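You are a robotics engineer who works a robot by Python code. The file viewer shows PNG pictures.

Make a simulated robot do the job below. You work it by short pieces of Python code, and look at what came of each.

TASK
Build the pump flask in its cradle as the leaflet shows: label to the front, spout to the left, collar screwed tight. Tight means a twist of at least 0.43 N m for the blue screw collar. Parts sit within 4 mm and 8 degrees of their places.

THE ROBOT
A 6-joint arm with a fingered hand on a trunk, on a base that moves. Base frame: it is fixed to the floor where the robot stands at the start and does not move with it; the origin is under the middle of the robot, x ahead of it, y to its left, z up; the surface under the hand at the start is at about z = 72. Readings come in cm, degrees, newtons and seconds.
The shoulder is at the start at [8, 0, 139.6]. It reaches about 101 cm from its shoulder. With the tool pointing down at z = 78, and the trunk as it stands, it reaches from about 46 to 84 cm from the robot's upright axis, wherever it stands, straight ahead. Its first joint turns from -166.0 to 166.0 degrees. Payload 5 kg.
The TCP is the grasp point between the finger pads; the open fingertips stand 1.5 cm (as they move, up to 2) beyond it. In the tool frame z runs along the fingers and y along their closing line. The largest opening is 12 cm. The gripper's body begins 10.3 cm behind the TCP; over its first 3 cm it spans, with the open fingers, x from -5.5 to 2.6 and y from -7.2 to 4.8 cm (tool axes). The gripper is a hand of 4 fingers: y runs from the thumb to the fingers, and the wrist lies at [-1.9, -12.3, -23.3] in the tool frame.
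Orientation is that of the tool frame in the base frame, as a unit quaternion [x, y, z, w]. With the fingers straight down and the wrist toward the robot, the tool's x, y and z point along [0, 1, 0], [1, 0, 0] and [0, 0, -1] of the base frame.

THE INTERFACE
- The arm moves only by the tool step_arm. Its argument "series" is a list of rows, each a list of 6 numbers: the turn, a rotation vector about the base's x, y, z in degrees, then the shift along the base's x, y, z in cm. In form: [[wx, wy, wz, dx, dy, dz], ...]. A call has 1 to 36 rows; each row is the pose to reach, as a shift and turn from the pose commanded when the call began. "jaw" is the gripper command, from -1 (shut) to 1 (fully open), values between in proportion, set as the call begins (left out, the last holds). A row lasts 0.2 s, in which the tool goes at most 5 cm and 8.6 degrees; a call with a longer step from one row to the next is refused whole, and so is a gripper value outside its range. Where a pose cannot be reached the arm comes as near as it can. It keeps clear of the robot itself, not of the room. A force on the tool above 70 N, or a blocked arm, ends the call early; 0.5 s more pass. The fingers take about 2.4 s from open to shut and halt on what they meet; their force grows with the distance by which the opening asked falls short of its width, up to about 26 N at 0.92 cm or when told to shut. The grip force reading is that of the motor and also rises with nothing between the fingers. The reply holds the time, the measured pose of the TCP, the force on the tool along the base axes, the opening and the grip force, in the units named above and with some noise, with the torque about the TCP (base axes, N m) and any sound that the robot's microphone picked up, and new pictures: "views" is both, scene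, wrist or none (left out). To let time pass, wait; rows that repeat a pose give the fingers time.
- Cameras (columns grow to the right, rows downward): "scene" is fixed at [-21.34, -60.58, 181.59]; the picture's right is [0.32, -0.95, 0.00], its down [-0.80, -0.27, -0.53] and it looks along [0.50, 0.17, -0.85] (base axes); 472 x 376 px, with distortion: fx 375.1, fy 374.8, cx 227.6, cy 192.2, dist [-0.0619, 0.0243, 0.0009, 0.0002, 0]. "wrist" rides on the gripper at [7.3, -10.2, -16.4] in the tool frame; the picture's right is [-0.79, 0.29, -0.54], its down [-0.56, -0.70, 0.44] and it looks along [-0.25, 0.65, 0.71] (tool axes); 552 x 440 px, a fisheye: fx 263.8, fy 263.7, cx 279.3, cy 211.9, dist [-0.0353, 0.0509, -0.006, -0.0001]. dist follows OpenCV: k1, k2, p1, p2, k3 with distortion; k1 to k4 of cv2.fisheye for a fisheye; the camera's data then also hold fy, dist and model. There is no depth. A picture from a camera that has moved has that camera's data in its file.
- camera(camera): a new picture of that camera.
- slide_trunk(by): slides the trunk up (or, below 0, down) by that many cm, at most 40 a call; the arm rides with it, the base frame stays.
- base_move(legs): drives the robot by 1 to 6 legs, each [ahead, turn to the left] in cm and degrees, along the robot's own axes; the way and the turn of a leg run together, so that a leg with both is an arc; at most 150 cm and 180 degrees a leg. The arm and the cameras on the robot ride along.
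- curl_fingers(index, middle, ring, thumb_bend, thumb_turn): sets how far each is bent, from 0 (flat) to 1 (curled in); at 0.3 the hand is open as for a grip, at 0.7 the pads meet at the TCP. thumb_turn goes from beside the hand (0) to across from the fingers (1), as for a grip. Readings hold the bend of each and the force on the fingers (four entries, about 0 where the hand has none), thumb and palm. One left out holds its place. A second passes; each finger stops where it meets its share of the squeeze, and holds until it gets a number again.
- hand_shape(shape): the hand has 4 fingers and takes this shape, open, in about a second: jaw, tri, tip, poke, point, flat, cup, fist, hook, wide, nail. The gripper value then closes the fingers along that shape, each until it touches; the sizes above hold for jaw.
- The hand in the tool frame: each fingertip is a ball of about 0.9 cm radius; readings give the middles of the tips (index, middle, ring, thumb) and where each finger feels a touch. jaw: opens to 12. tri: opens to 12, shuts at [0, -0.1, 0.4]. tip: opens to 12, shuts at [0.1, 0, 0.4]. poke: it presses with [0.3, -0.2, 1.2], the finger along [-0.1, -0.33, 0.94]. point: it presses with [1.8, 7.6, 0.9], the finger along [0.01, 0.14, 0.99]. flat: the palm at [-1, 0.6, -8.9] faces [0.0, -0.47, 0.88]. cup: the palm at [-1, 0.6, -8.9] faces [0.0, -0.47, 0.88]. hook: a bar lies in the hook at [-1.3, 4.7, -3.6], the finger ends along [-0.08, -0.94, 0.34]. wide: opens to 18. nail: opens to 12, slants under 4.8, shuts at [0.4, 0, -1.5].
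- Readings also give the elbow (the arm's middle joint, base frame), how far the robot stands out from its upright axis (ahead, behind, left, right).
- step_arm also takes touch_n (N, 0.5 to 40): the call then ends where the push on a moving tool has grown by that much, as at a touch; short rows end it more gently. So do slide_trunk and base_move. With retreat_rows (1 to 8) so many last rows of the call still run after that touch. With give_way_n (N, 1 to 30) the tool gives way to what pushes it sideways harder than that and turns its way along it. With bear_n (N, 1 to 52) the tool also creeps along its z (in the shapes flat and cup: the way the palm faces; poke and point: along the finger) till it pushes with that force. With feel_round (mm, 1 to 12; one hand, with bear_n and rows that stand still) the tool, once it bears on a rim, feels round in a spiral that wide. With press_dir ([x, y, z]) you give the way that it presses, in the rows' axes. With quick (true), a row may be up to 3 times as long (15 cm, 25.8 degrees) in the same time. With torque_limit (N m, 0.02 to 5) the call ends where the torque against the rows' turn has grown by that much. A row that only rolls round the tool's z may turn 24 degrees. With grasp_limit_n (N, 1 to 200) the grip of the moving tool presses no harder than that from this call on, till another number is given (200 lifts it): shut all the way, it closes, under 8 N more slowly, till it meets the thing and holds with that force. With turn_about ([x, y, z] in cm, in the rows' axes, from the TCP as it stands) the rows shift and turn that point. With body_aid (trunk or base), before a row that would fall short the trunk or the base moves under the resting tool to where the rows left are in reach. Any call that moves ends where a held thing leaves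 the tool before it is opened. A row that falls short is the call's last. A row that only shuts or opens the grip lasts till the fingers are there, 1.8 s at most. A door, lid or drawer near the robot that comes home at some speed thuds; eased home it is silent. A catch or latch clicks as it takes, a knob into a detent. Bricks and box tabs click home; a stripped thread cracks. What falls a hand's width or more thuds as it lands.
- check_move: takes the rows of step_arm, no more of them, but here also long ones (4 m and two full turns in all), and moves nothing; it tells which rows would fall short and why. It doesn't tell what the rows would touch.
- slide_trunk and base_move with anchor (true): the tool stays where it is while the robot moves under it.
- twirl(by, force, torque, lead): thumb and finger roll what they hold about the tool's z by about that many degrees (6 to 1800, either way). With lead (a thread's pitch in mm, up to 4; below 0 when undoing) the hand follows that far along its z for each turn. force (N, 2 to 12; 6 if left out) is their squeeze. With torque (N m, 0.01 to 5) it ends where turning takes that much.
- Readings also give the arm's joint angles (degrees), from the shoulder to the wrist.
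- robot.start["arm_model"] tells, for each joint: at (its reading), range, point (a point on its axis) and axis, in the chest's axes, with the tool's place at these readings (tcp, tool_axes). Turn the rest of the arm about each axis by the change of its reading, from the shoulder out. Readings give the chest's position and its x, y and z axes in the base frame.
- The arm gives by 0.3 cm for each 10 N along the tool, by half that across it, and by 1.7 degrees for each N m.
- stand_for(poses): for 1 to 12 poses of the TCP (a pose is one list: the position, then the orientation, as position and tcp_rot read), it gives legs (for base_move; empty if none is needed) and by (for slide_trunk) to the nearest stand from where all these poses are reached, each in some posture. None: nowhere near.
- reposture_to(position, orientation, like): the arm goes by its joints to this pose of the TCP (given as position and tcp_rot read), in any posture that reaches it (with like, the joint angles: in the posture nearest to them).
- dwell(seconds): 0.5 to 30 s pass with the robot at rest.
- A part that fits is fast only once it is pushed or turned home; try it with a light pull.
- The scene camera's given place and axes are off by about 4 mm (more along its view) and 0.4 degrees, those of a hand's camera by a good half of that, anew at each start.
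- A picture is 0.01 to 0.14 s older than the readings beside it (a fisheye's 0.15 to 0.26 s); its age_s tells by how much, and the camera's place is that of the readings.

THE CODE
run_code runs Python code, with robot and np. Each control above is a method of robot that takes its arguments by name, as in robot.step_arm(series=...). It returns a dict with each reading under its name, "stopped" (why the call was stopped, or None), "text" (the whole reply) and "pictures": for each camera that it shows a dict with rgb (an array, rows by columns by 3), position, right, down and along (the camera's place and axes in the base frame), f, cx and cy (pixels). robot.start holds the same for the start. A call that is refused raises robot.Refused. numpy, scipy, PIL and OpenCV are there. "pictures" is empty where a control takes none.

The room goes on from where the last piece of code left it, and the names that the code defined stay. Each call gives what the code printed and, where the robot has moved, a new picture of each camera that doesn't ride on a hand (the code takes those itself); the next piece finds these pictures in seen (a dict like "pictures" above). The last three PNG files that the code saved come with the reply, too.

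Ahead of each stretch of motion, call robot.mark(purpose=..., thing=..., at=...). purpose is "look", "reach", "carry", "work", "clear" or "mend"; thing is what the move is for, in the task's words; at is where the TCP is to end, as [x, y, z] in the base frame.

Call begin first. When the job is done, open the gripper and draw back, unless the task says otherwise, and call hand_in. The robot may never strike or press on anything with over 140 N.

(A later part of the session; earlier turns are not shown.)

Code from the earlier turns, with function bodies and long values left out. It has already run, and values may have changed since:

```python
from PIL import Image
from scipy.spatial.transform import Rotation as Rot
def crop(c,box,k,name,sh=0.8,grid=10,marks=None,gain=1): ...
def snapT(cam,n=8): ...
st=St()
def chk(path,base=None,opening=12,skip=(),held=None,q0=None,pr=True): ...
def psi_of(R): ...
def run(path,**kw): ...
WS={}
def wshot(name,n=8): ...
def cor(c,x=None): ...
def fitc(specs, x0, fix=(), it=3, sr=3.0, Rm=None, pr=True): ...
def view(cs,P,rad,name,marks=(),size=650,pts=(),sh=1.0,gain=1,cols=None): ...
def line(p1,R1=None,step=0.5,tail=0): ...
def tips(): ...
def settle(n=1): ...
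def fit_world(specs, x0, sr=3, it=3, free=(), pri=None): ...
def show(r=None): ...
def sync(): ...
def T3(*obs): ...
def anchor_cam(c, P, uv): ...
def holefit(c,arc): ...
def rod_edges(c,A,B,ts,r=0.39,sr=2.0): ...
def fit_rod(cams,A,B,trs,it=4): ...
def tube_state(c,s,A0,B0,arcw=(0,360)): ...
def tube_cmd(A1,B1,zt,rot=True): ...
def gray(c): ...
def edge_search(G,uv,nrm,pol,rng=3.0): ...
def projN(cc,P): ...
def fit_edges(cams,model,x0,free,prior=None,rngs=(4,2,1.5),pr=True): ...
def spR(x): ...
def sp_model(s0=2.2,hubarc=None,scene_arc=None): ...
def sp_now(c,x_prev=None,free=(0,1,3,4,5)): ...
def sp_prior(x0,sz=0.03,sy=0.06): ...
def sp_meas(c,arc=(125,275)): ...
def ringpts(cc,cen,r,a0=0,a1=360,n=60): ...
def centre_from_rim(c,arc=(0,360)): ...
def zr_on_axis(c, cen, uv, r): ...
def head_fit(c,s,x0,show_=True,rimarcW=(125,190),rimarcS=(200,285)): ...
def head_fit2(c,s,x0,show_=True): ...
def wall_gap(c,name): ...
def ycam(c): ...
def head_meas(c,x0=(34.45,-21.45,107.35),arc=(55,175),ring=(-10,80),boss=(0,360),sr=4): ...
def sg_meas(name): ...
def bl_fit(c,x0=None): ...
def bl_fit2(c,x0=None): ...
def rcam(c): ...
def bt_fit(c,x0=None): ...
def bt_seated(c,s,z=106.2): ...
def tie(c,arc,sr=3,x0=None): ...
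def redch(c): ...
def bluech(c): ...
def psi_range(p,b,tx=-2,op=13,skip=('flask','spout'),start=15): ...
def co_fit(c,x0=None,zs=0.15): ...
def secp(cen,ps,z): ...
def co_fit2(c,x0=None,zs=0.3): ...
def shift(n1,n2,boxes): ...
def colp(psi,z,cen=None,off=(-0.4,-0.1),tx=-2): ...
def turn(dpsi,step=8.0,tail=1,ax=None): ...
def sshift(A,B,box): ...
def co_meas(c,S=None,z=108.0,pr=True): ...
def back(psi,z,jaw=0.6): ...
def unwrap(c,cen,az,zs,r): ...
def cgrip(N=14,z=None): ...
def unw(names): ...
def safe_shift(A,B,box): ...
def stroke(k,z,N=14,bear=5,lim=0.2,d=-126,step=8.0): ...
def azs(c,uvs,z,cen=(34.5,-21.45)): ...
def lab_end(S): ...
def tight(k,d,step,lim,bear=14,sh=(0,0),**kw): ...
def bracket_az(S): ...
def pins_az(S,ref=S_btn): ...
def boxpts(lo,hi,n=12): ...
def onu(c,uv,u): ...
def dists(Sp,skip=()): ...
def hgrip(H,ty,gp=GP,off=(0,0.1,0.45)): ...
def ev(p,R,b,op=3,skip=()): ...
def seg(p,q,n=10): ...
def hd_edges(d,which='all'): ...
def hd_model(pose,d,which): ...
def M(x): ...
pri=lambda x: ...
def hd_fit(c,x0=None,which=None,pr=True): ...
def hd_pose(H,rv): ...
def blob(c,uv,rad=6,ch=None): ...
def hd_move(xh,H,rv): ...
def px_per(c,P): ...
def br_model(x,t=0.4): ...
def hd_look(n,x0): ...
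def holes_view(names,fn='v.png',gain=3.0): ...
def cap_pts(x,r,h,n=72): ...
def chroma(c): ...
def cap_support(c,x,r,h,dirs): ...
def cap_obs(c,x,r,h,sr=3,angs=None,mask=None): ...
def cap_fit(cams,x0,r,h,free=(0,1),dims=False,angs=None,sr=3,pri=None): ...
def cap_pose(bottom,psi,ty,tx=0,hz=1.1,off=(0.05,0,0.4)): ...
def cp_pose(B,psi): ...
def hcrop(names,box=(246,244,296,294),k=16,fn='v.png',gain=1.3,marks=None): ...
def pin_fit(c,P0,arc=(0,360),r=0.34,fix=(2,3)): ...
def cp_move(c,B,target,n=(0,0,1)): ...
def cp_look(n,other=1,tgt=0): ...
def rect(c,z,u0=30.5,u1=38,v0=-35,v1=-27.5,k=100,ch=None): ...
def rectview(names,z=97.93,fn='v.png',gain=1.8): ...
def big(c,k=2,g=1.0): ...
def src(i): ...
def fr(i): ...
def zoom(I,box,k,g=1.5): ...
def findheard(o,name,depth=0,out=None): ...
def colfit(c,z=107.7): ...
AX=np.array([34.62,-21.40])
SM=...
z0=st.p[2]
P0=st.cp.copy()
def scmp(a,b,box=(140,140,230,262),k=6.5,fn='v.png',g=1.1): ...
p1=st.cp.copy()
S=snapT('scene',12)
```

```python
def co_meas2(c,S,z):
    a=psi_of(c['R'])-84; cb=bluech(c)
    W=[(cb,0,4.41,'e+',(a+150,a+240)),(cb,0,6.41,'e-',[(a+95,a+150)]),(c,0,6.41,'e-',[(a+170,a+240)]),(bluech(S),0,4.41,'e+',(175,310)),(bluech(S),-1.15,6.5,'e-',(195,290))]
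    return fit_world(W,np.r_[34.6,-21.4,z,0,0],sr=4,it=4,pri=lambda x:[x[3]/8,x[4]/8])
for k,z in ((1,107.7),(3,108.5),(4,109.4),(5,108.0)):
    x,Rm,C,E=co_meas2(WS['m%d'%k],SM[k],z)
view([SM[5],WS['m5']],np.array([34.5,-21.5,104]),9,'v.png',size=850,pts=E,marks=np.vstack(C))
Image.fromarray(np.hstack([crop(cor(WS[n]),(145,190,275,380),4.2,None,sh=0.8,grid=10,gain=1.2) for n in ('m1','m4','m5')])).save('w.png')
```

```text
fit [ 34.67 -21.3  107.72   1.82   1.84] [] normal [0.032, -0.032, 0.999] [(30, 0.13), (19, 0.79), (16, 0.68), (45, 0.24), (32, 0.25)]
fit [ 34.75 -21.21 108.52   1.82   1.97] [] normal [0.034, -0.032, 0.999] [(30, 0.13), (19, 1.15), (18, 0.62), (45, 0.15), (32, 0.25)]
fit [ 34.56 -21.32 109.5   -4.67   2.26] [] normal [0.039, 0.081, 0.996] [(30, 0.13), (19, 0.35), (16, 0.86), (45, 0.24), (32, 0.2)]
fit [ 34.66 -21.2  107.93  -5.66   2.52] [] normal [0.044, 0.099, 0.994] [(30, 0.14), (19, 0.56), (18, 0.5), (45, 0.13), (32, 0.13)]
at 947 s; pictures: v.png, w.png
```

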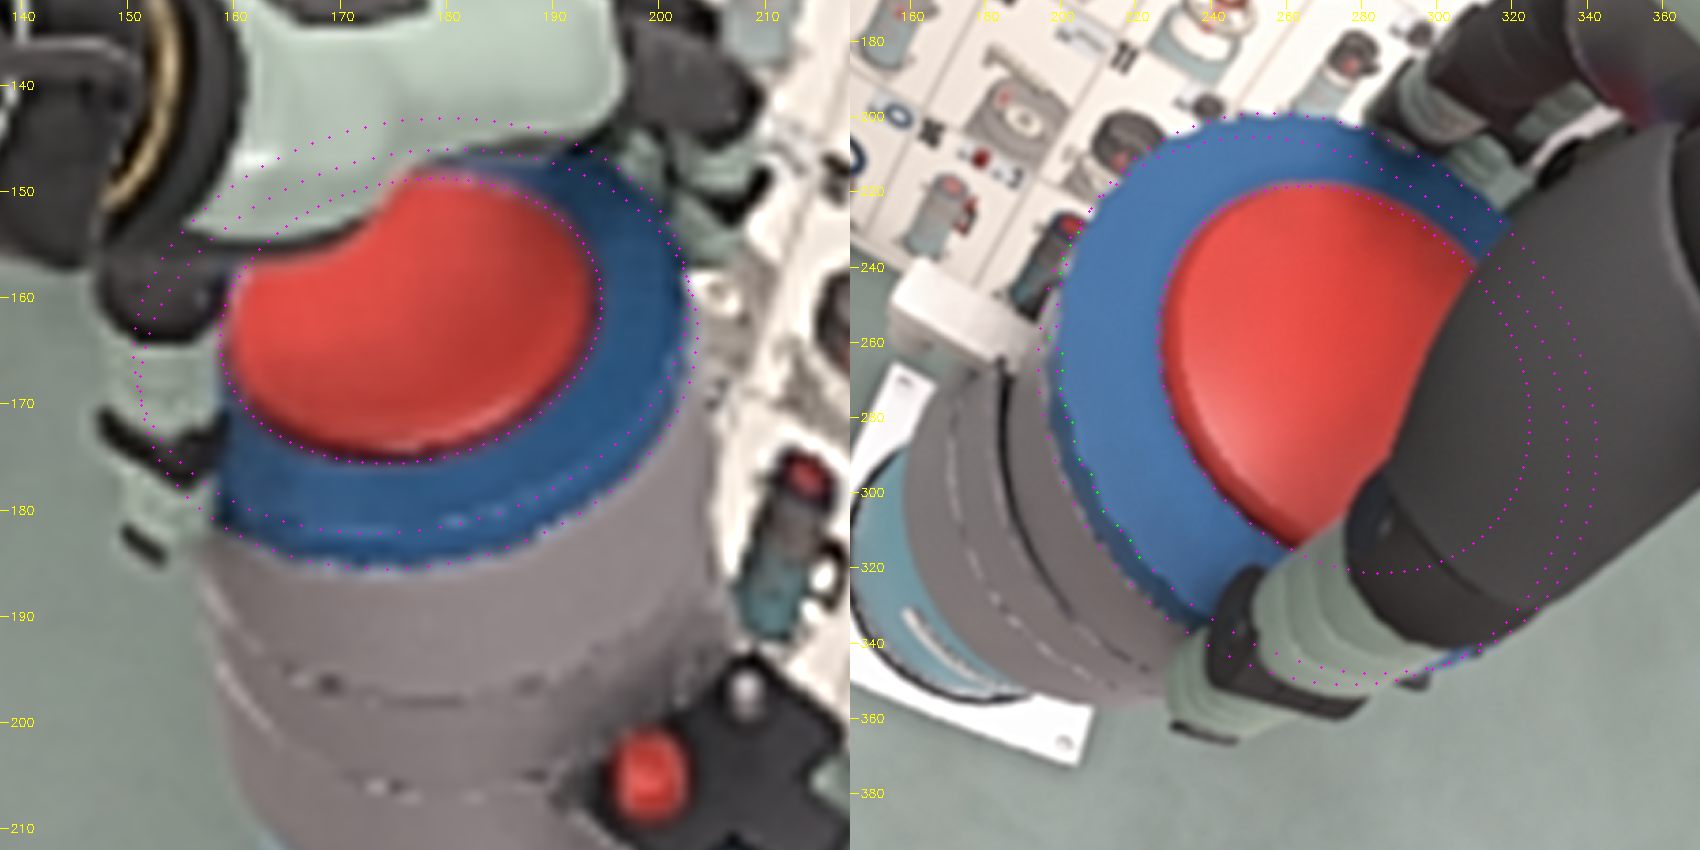

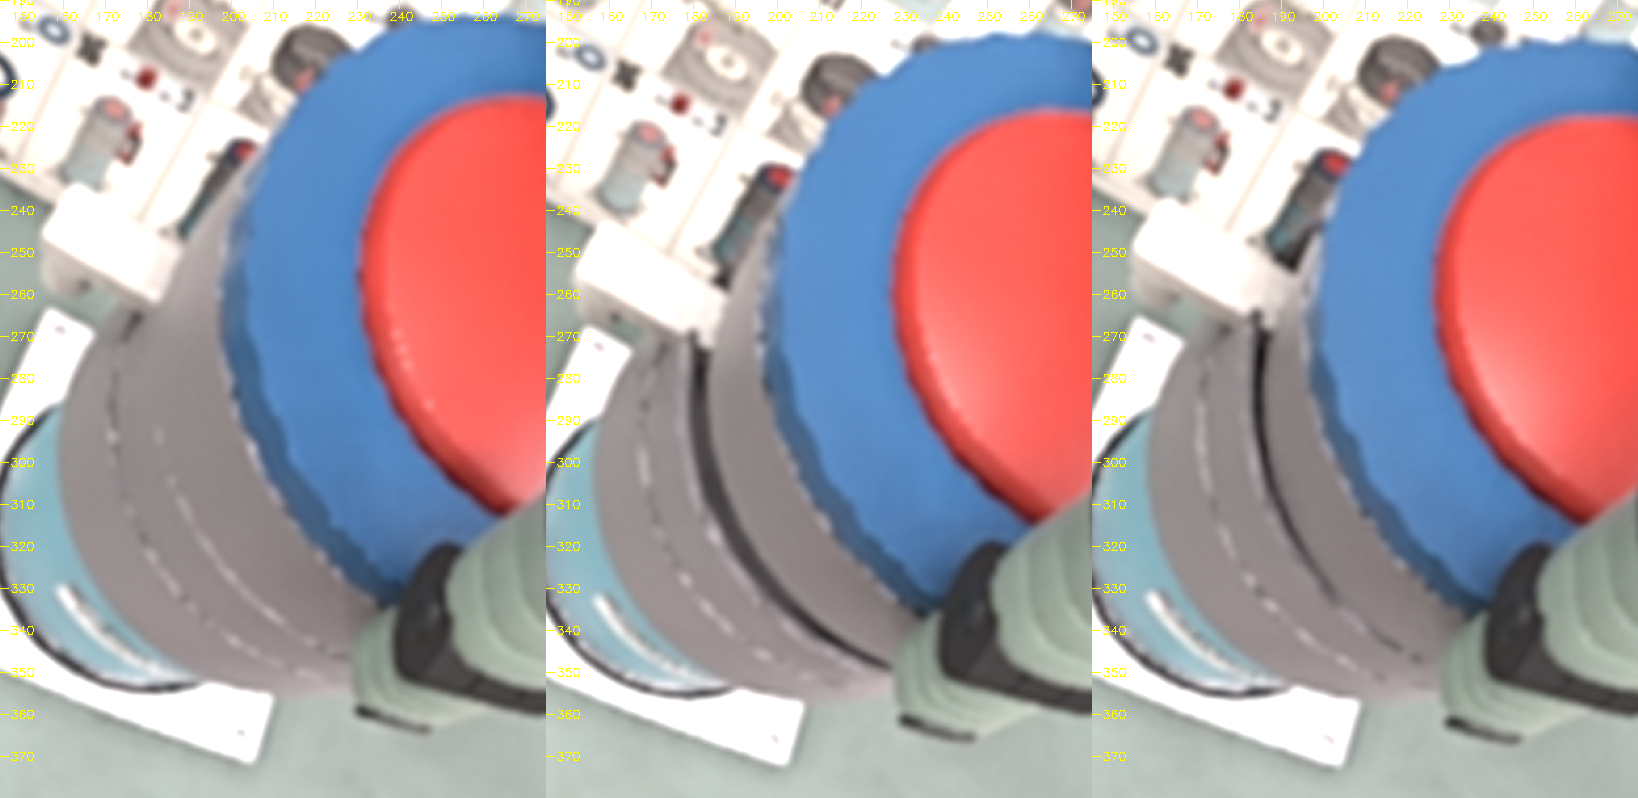

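```python
def hmeas(c,S,x0,low=(112,185),lowS=None):
    cb=bluech(c)
    W=[(cb,0,4.41,'e+',(85,170)),(cb,0,6.41,'e-',[(10,60)]),(c,0,6.41,'e-',[(100,165)]),(bluech(S),0,4.41,'e+',(175,310)),(bluech(S),-1.15,6.5,'e-',(195,290))]
    if low: W.append((c,-6.22,6.42,'e-',low))
    if lowS: W.append((S,-6.22,6.42,'e-',lowS))
    x,Rm,C,E=fit_world(W,x0,sr=3,it=4,pri=lambda x:[x[3]/20,x[4]/20])
    print('   bottom',(x[:3]-6.22*Rm[:,2]).round(2)); return x,Rm,C,E
o3=hmeas(WS['m3'],SM[3],[34.7,-21.3,108.5,0,0],lowS=(195,285))
o4=hmeas(WS['m4'],SM[4],[34.56,-21.32,109.5,-4.5,1],lowS=(195,285))
o5=hmeas(WS['m5'],SM[5],[34.66,-21.2,107.93,-6,1],low=(112,165))
for k in (3,4,5): fitc([(WS['m%d'%k],'e+',(115,180))],[34.6,-21.4,101.48,6.15],fix=(2,3),sr=2.5)
view([WS['m3'],WS['m4'],WS['m5']],np.array([33,-18.5,104]),6,'v.png',size=600,cols=3,pts=o3[3]+o4[3]+o5[3],gain=1.2)
```

```text
fit [ 34.75 -21.22 108.49   1.52   2.74] [] normal [0.048, -0.027, 0.999] [(29, 0.13), (16, 0.86), (20, 0.22), (45, 0.16), (32, 0.22), (13, 0.33), (30, 0.31)]
   bottom [ 34.45 -21.06 102.27]
fit [ 34.61 -21.32 109.54  -4.7    0.53] [] normal [0.009, 0.082, 0.997] [(29, 0.12), (12, 1.6), (19, 0.75), (45, 0.25), (32, 0.25), (22, 0.11), (30, 0.26)]
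   bottom [ 34.56 -21.83 103.34]
fit [ 34.74 -21.27 107.87  -7.56   1.41] [] normal [0.025, 0.131, 0.991] [(29, 0.13), (17, 0.26), (19, 0.39), (45, 0.12), (32, 0.13), (16, 0.13)]
   bottom [ 34.58 -22.08 101.71]
circle [34.718, -21.271, 101.48, 6.15] [(17, 0.26)]
circle [34.481, -21.495, 101.48, 6.15] [(17, 0.15)]
circle [34.263, -21.57, 101.48, 6.15] [(17, 0.17)]
at 947 s; pictures: v.png
```

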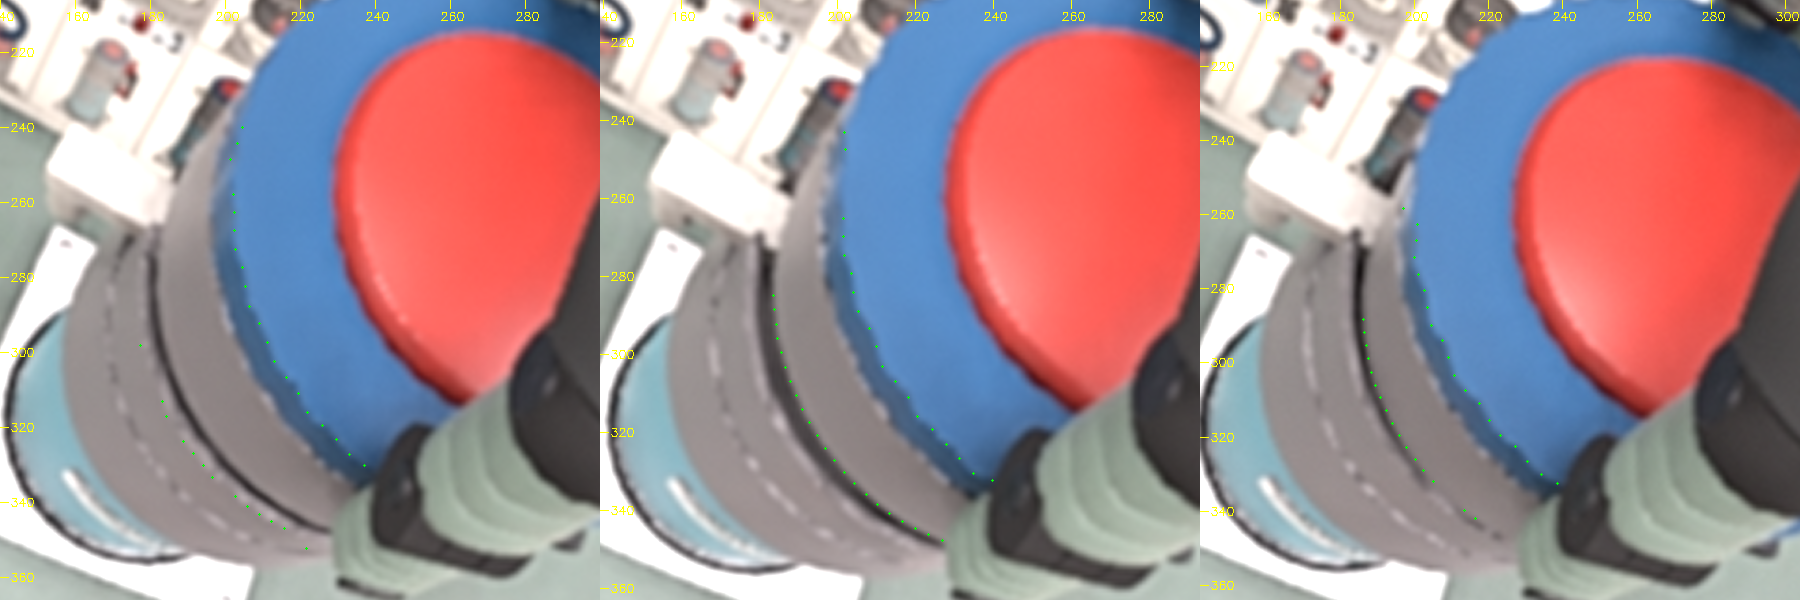

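```python
def upright(n,cen,lift,shift=(0,0),pre=0.35,nrow=3):
    n=np.array(n,float); n/=np.linalg.norm(n); rv=np.cross(n,[0,0,1.]); rv*=np.arcsin(np.linalg.norm(rv))/np.linalg.norm(rv)
    cen=np.array(cen,float); P=[(st.cp+[0,0,pre],st.cR)]
    for i in range(1,nrow+1):
        t=i/nrow; Q=Rot.from_rotvec(rv*t).as_matrix()
        P.append((cen+Q@(st.cp-cen)+np.r_[np.array(shift)*t,pre+(lift-pre)*t],Q@st.cR))
    return P
print(st.cp,st.p)
P=upright([0.018,0.14,0.99],[34.74,-21.27,107.87],1.0,shift=(0.0,-0.05))
o=chk(P,opening=13,skip=('flask','dome'))
if not o['bad']:
    run(P+[P[-1]])
    c=wshot('m6',3); S=snapT('scene',4); SM[6]=S
    p1=st.cp-[0,0,1.6]
    r=run(line(p1,step=0.25,tail=0),touch_n=4.5); print('height',round(st.p[2]-z0,2),st.r.get('touch'))
    c=wshot('m7',8); S=snapT('scene',12); SM[7]=S
    scmp(SM[1],SM[7])
    Image.fromarray(np.hstack([crop(cor(WS[n]),(135,190,265,380),4.2,None,sh=0.8,grid=10,gain=1.2) for n in ('m1','m6','m7')])).save('w.png')
```

```text
[ 34.73 -21.07 107.72] [ 34.73 -21.07 107.72]
rows 4 bad [] col 6.9 maxdq 2.7 qend [-18.  12.   0. 114.  -8. -88.  23.] 
   [(('hand', 'spout'), (10.4, 0)), (('hand', 'bracket'), (11.0, 0)), (('hand', 'grip'), (13.1, 0)), (('hand', 'leaflet'), (21.3, 0)), (('arm', 'bracket'), (28.7, 0))]
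t947.9 p [ 34.67 -21.21 108.98] psi -6.2 z [0.054, 0.13, -0.99] F [ 0.02 -1.36 -1.7 ] M [ 0.03  0.03 -0.02] w 11.33 g 17.6 ff [15.2, 6.2, 1.5, 0.1, 22.2, 0.1] stop: None | []
t949.8 p [ 34.83 -21.1  107.83] psi -6.1 z [0.055, 0.132, -0.99] F [ 0.6   0.41 -0.9 ] M [ 0.01 -0.03  0.  ] w 11.33 g 18.0 ff [14.5, 5.6, 0.8, 0.0, 20.2, 0.0] stop: stopped in row 7: the force on the tool changed by as much as was asked; the commanded pose now lies on the row's line, as far along as the tool got | []
height 0.72 [[0.64, 6.0, 0.3], [-1.25, 5.95, 0.51], [-3.29, 5.5, 0.09], [-0.11, -6.5, -0.37]]
at 950 s; pictures: scene, v.png, w.png
```

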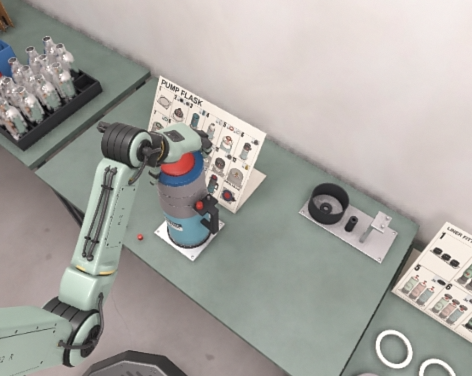

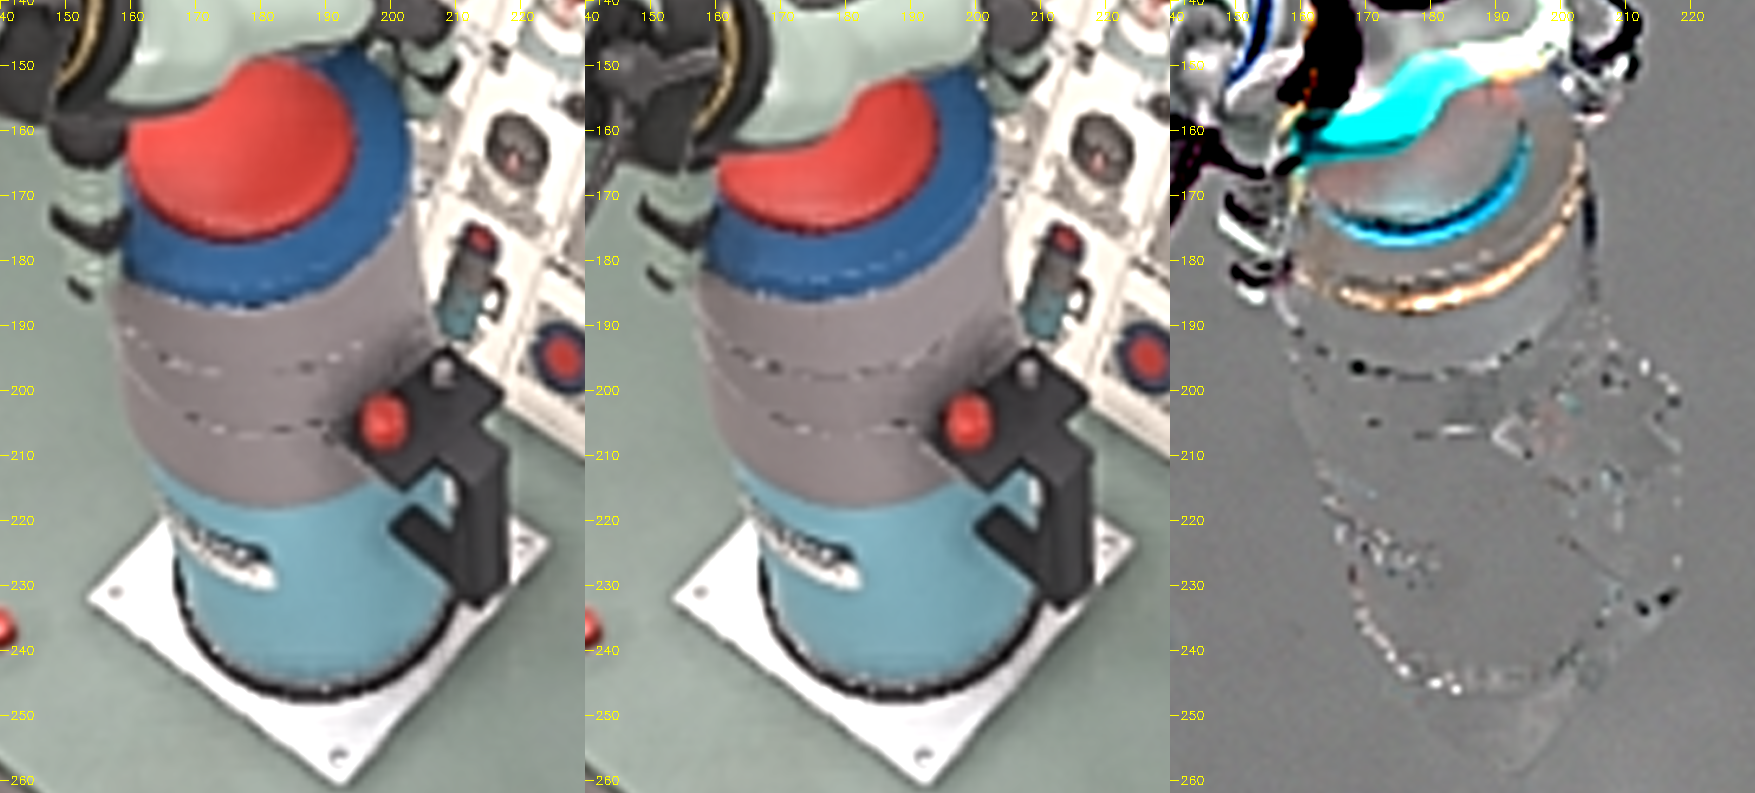

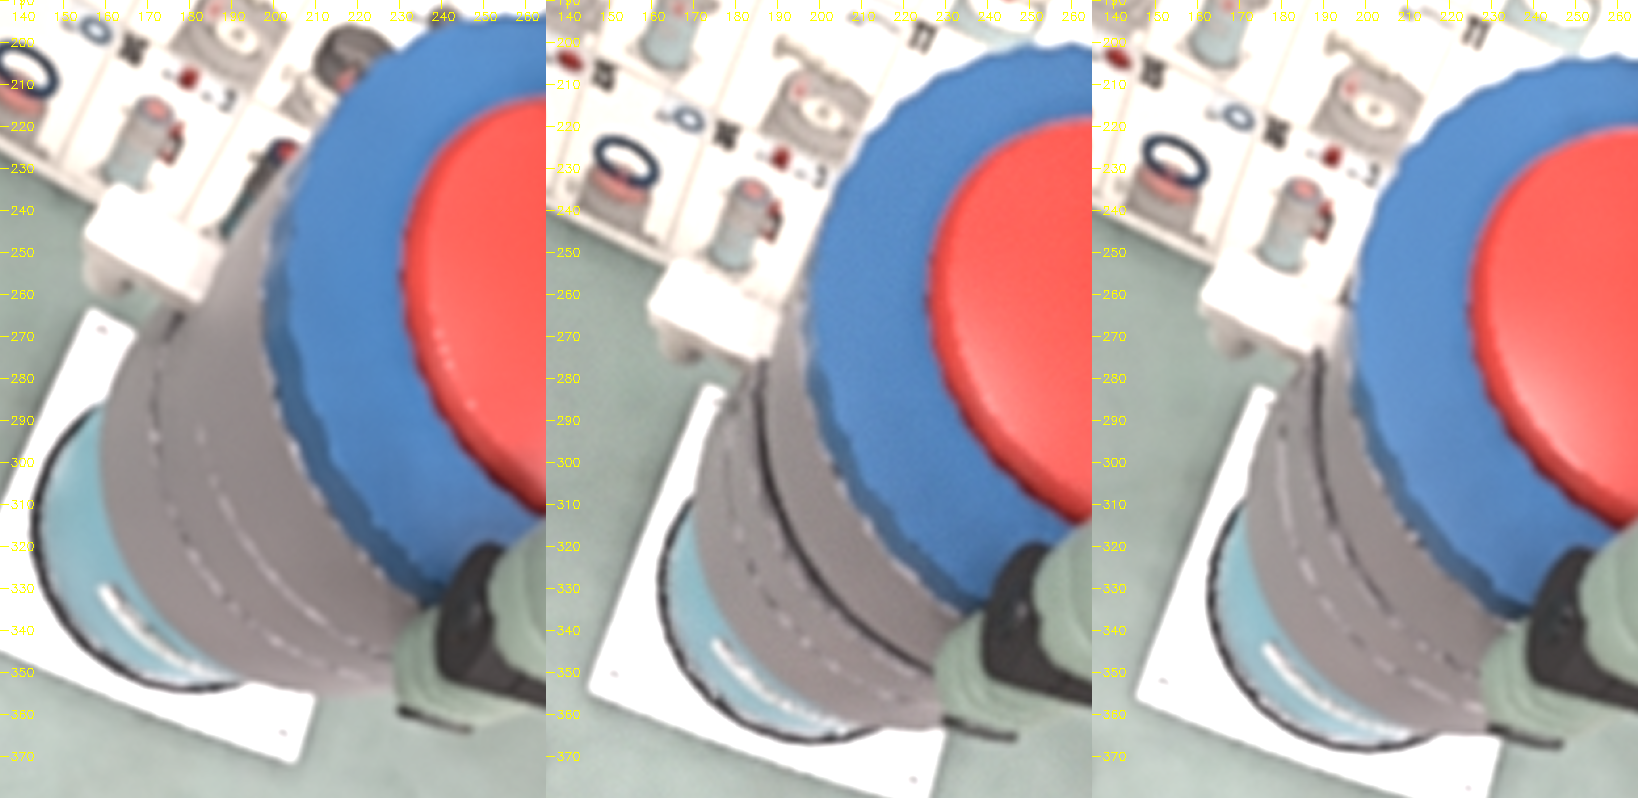

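```python
o6=hmeas(WS['m6'],SM[6],[34.7,-21.3,108.8,-2,1],low=(115,180),lowS=(195,285))
o7=hmeas(WS['m7'],SM[7],[34.66,-21.2,107.9,-5,1],low=(112,165))
for k in (6,7): co_meas2(WS['m%d'%k],SM[k],108.8 if k==6 else 107.9)
for k in (6,7): fitc([(WS['m%d'%k],'e+',(115,170))],[34.6,-21.4,101.48,6.15],fix=(2,3),sr=2.5)
view([WS['m6'],WS['m7'],SM[6],SM[7]],np.array([34.5,-21,104]),8,'v.png',size=700,cols=2,pts=o6[3]+o7[3],gain=1.2)
print(st.r['fingertips'],st.r['touch'],st.r['bend'])
```

```text
fit [ 34.71 -21.45 109.04  -1.61   0.99] [] normal [0.017, 0.028, 0.999] [(29, 0.14), (17, 0.53), (15, 0.48), (45, 0.14), (32, 0.12), (20, 0.13), (30, 0.53)]
   bottom [ 34.61 -21.63 102.83]
fit [ 34.75 -21.32 107.82  -4.87   1.41] [] normal [0.025, 0.085, 0.996] [(29, 0.13), (17, 0.25), (17, 0.37), (45, 0.13), (32, 0.12), (14, 0.25)]
   bottom [ 34.59 -21.84 101.62]
fit [ 34.63 -21.41 109.12   0.05   1.96] [] normal [0.034, -0.001, 0.999] [(30, 0.11), (19, 0.63), (15, 0.78), (45, 0.13), (32, 0.24)]
fit [ 34.66 -21.27 107.9   -2.97   2.68] [] normal [0.047, 0.052, 0.998] [(30, 0.18), (19, 0.55), (15, 0.45), (45, 0.15), (32, 0.17)]
circle [34.558, -21.317, 101.48, 6.15] [(14, 0.18)]
circle [34.399, -21.294, 101.48, 6.15] [(14, 0.12)]
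[[0.79, 6.77, 0.35], [-1.41, 6.69, 0.54], [-3.58, 6.2, 0.01], [-0.02, -7.46, 0.1]] [[0.64, 6.0, 0.3], [-1.25, 5.95, 0.51], [-3.29, 5.5, 0.09], [-0.11, -6.5, -0.37]] [0.3, 0.31, 0.35, 0.34, 0.97]
at 950 s; pictures: v.png
```

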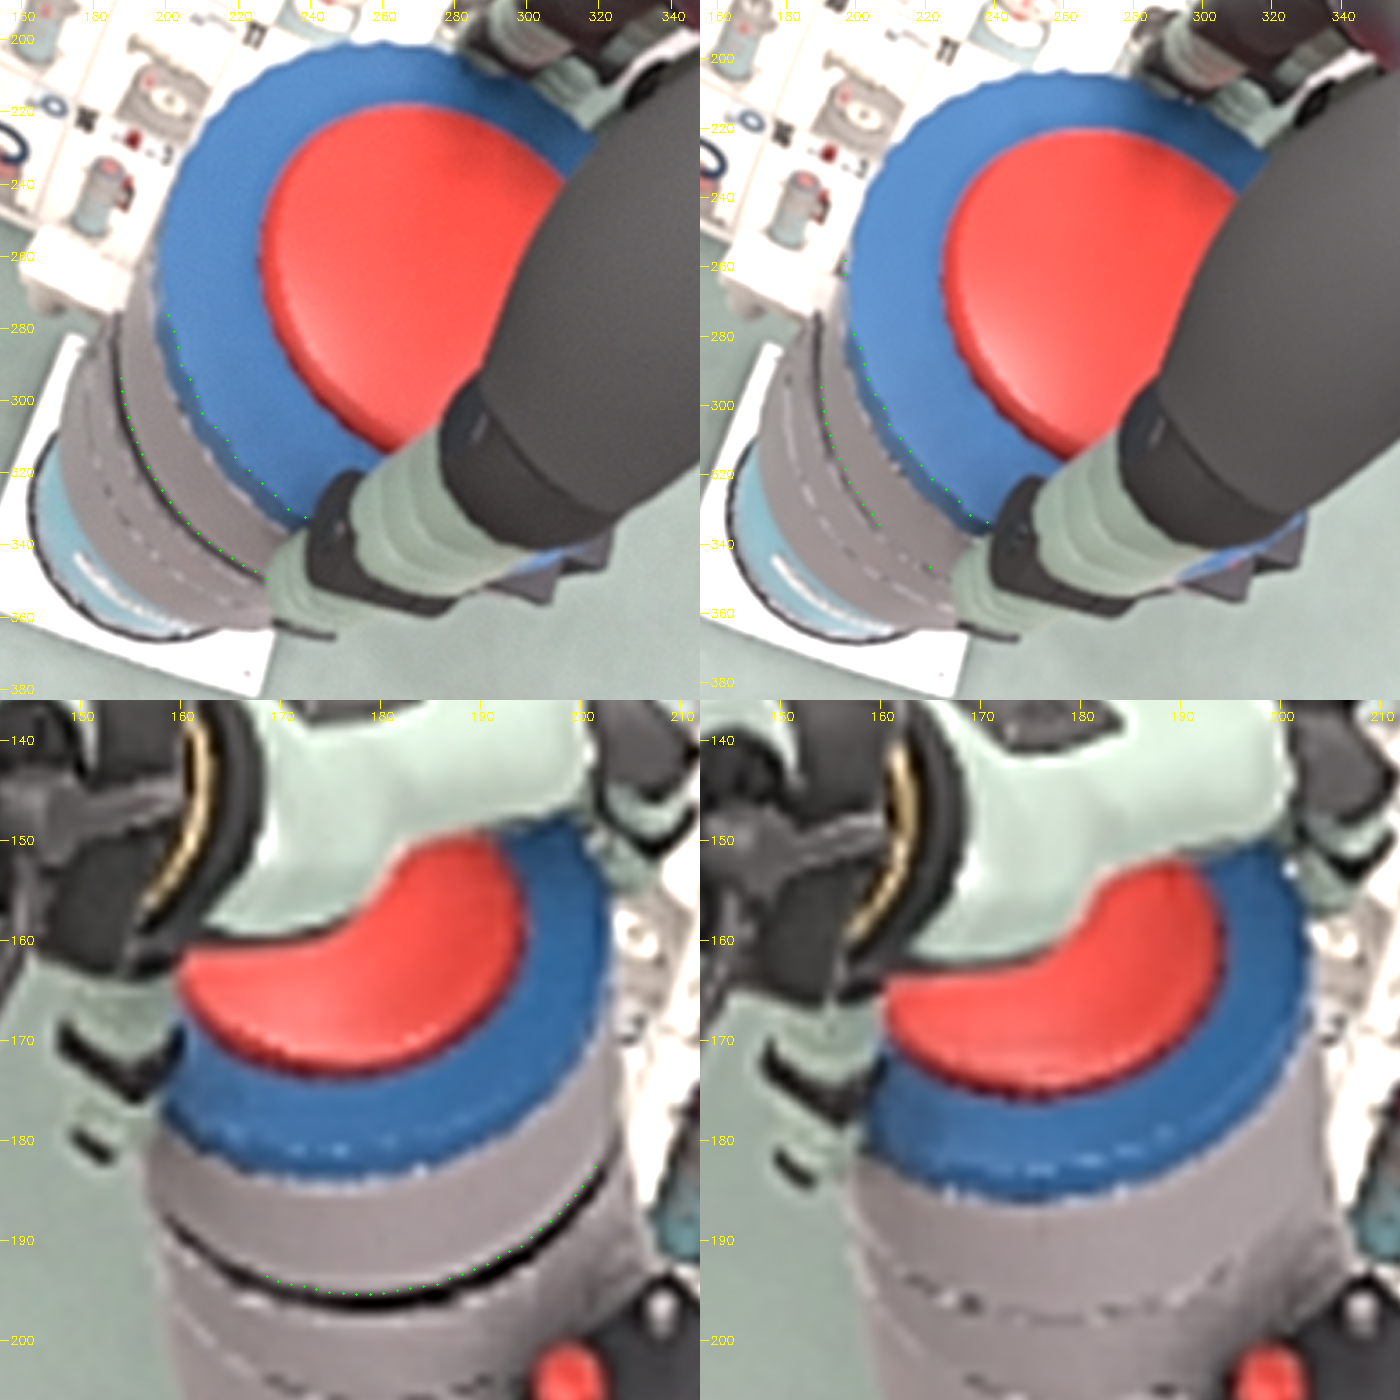

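```python
P=upright([0.013,0.088,0.996],[34.75,-21.32,107.82],0.75,shift=(0.0,0.10),pre=0.4,nrow=2)
pe,Re=P[-1]
P2=P+[(pe-[0,0,d],Re) for d in (0.0,0.35,0.7,1.0,1.25)]
o=chk(P2,opening=13,skip=('flask','dome'))
if not o['bad']:
    r=run(P2,touch_n=5); print('height',round(st.p[2]-z0,2),st.r.get('touch'))
    c=wshot('m8',8); S=snapT('scene',12); SM[8]=S
    scmp(SM[1],SM[8])
    Image.fromarray(np.hstack([crop(cor(WS[n]),(135,190,265,380),4.2,None,sh=0.8,grid=10,gain=1.2) for n in ('m1','m7','m8')])).save('w.png')
    co_meas2(c,S,107.8)
```

```text
rows 8 bad [] col 6.7 maxdq 2.5 qend [-16.  10.   0. 114.  -3. -82.  24.] 
   [(('hand', 'spout'), (9.7, 7)), (('hand', 'bracket'), (9.8, 7)), (('hand', 'grip'), (12.2, 7)), (('hand', 'leaflet'), (20.8, 7)), (('arm', 'bracket'), (28.0, 7))]
t952.0 p [ 34.85 -20.99 107.95] psi -6.2 z [0.058, 0.217, -0.975] F [-0.47  1.11 -1.1 ] M [-0.01 -0.   -0.01] w 11.33 g 17.9 ff [16.3, 7.1, 2.2, 0.0, 25.1, 0.1] stop: stopped in row 8: the force on the tool changed by as much as was asked; the commanded pose now lies on the row's line, as far along as the tool got | []
height 0.84 [[0.56, 6.19, 0.57], [-1.24, 6.24, 0.53], [-3.31, 5.6, 0.14], [-0.04, -6.28, -0.41]]
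fit [ 34.62 -21.33 108.13  -1.04   4.32] [] normal [0.075, 0.018, 0.997] [(31, 0.13), (19, 0.6), (17, 0.62), (45, 0.12), (32, 0.25)]
at 952 s; pictures: scene, v.png, w.png
```

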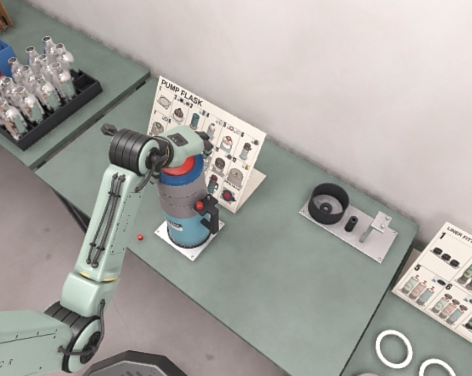

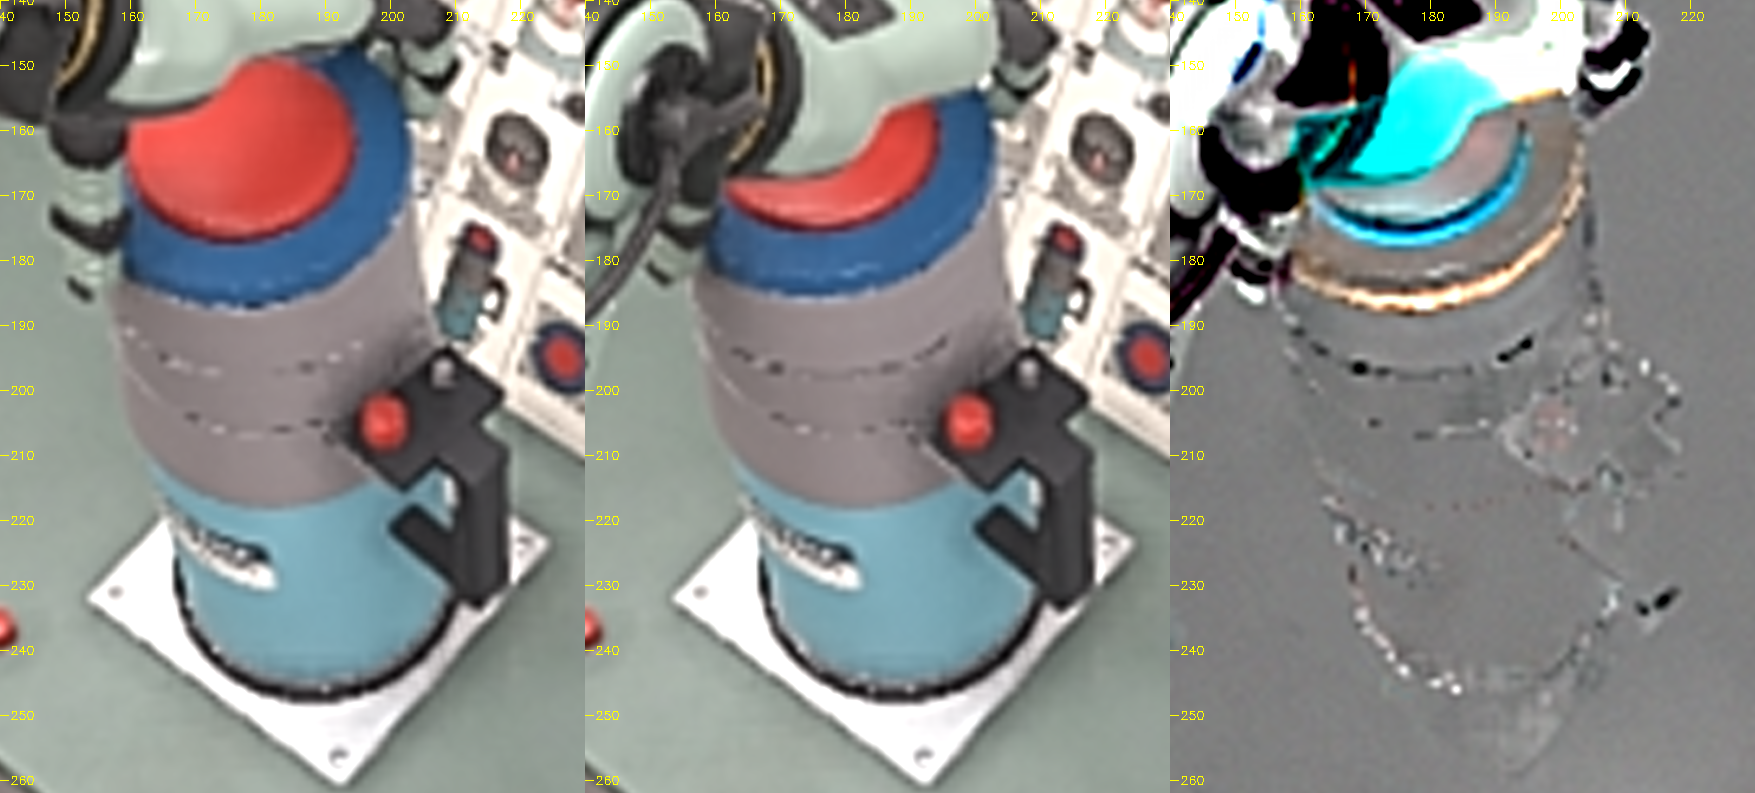

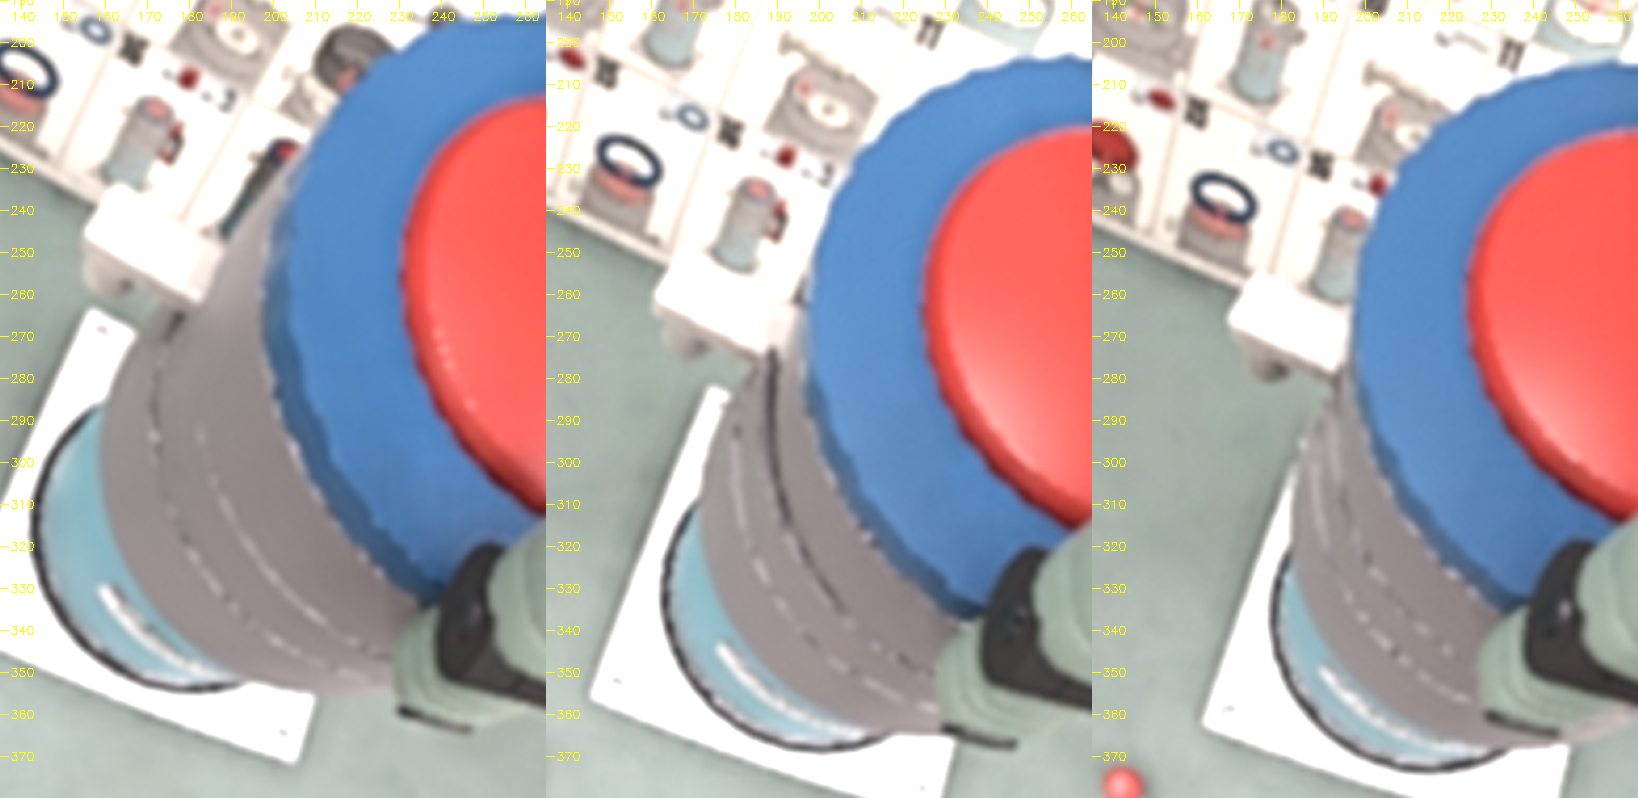

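```python
run([(st.cp-[0,0,0.08],st.cR)],jaw=0.58)
if max(st.r['finger forces'])>0.8: settle(); show()
sync()
p1,R1=colp(-6,107.7,[34.66,-21.35],off=(-0.45,-0.1))
r=run(line(p1,R1,step=0.5,tail=2)); T=tips(); print(np.hypot(*(T[:,:2]-AX).T).round(2))
c=wshot('m9',12); S=snapT('scene',16); SM[9]=S
scmp(SM[1],SM[9])
Image.fromarray(np.hstack([crop(cor(WS[n]),(135,190,265,380),4.2,None,sh=0.8,grid=10,gain=1.2) for n in ('m1','m5','m9')])).save('w.png')
co_meas2(c,S,108.0)
```

```text
t953.6 p [ 34.75 -21.09 107.87] psi -6.2 z [0.058, 0.217, -0.975] F [-0.15  0.48  0.  ] M [ 0.01  0.03 -0.01] w 14.34 g 0.0 ff [0.0, 0.0, 0.1, 0.0, 0.0, 0.1] stop: None | []
t954.7 p [ 34.89 -20.98 107.62] psi -6.3 z [0.039, 0.004, -0.999] F [ 0.28 -0.22  0.1 ] M [0. 0. 0.] w 14.35 g 0.0 ff [0.1, 0.0, 0.1, 0.1, 0.0, 0.0] stop: None | []
tips tool [[0.78, 7.97, -0.29], [-1.38, 7.99, -0.19], [-3.55, 8.1, -0.69], [-0.04, -8.21, -0.41]]
tips world [[42.87, -21.02, 108.3], [42.66, -23.17, 108.18], [42.51, -25.34, 108.67], [26.71, -20.05, 107.78]]
[8.26 8.23 8.82 8.03]
fit [ 34.67 -21.23 107.67   2.42   1.38] [] normal [0.024, -0.042, 0.999] [(30, 0.12), (19, 0.78), (16, 0.32), (45, 0.25), (32, 0.26)]
at 955 s; pictures: scene, v.png, w.png
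```

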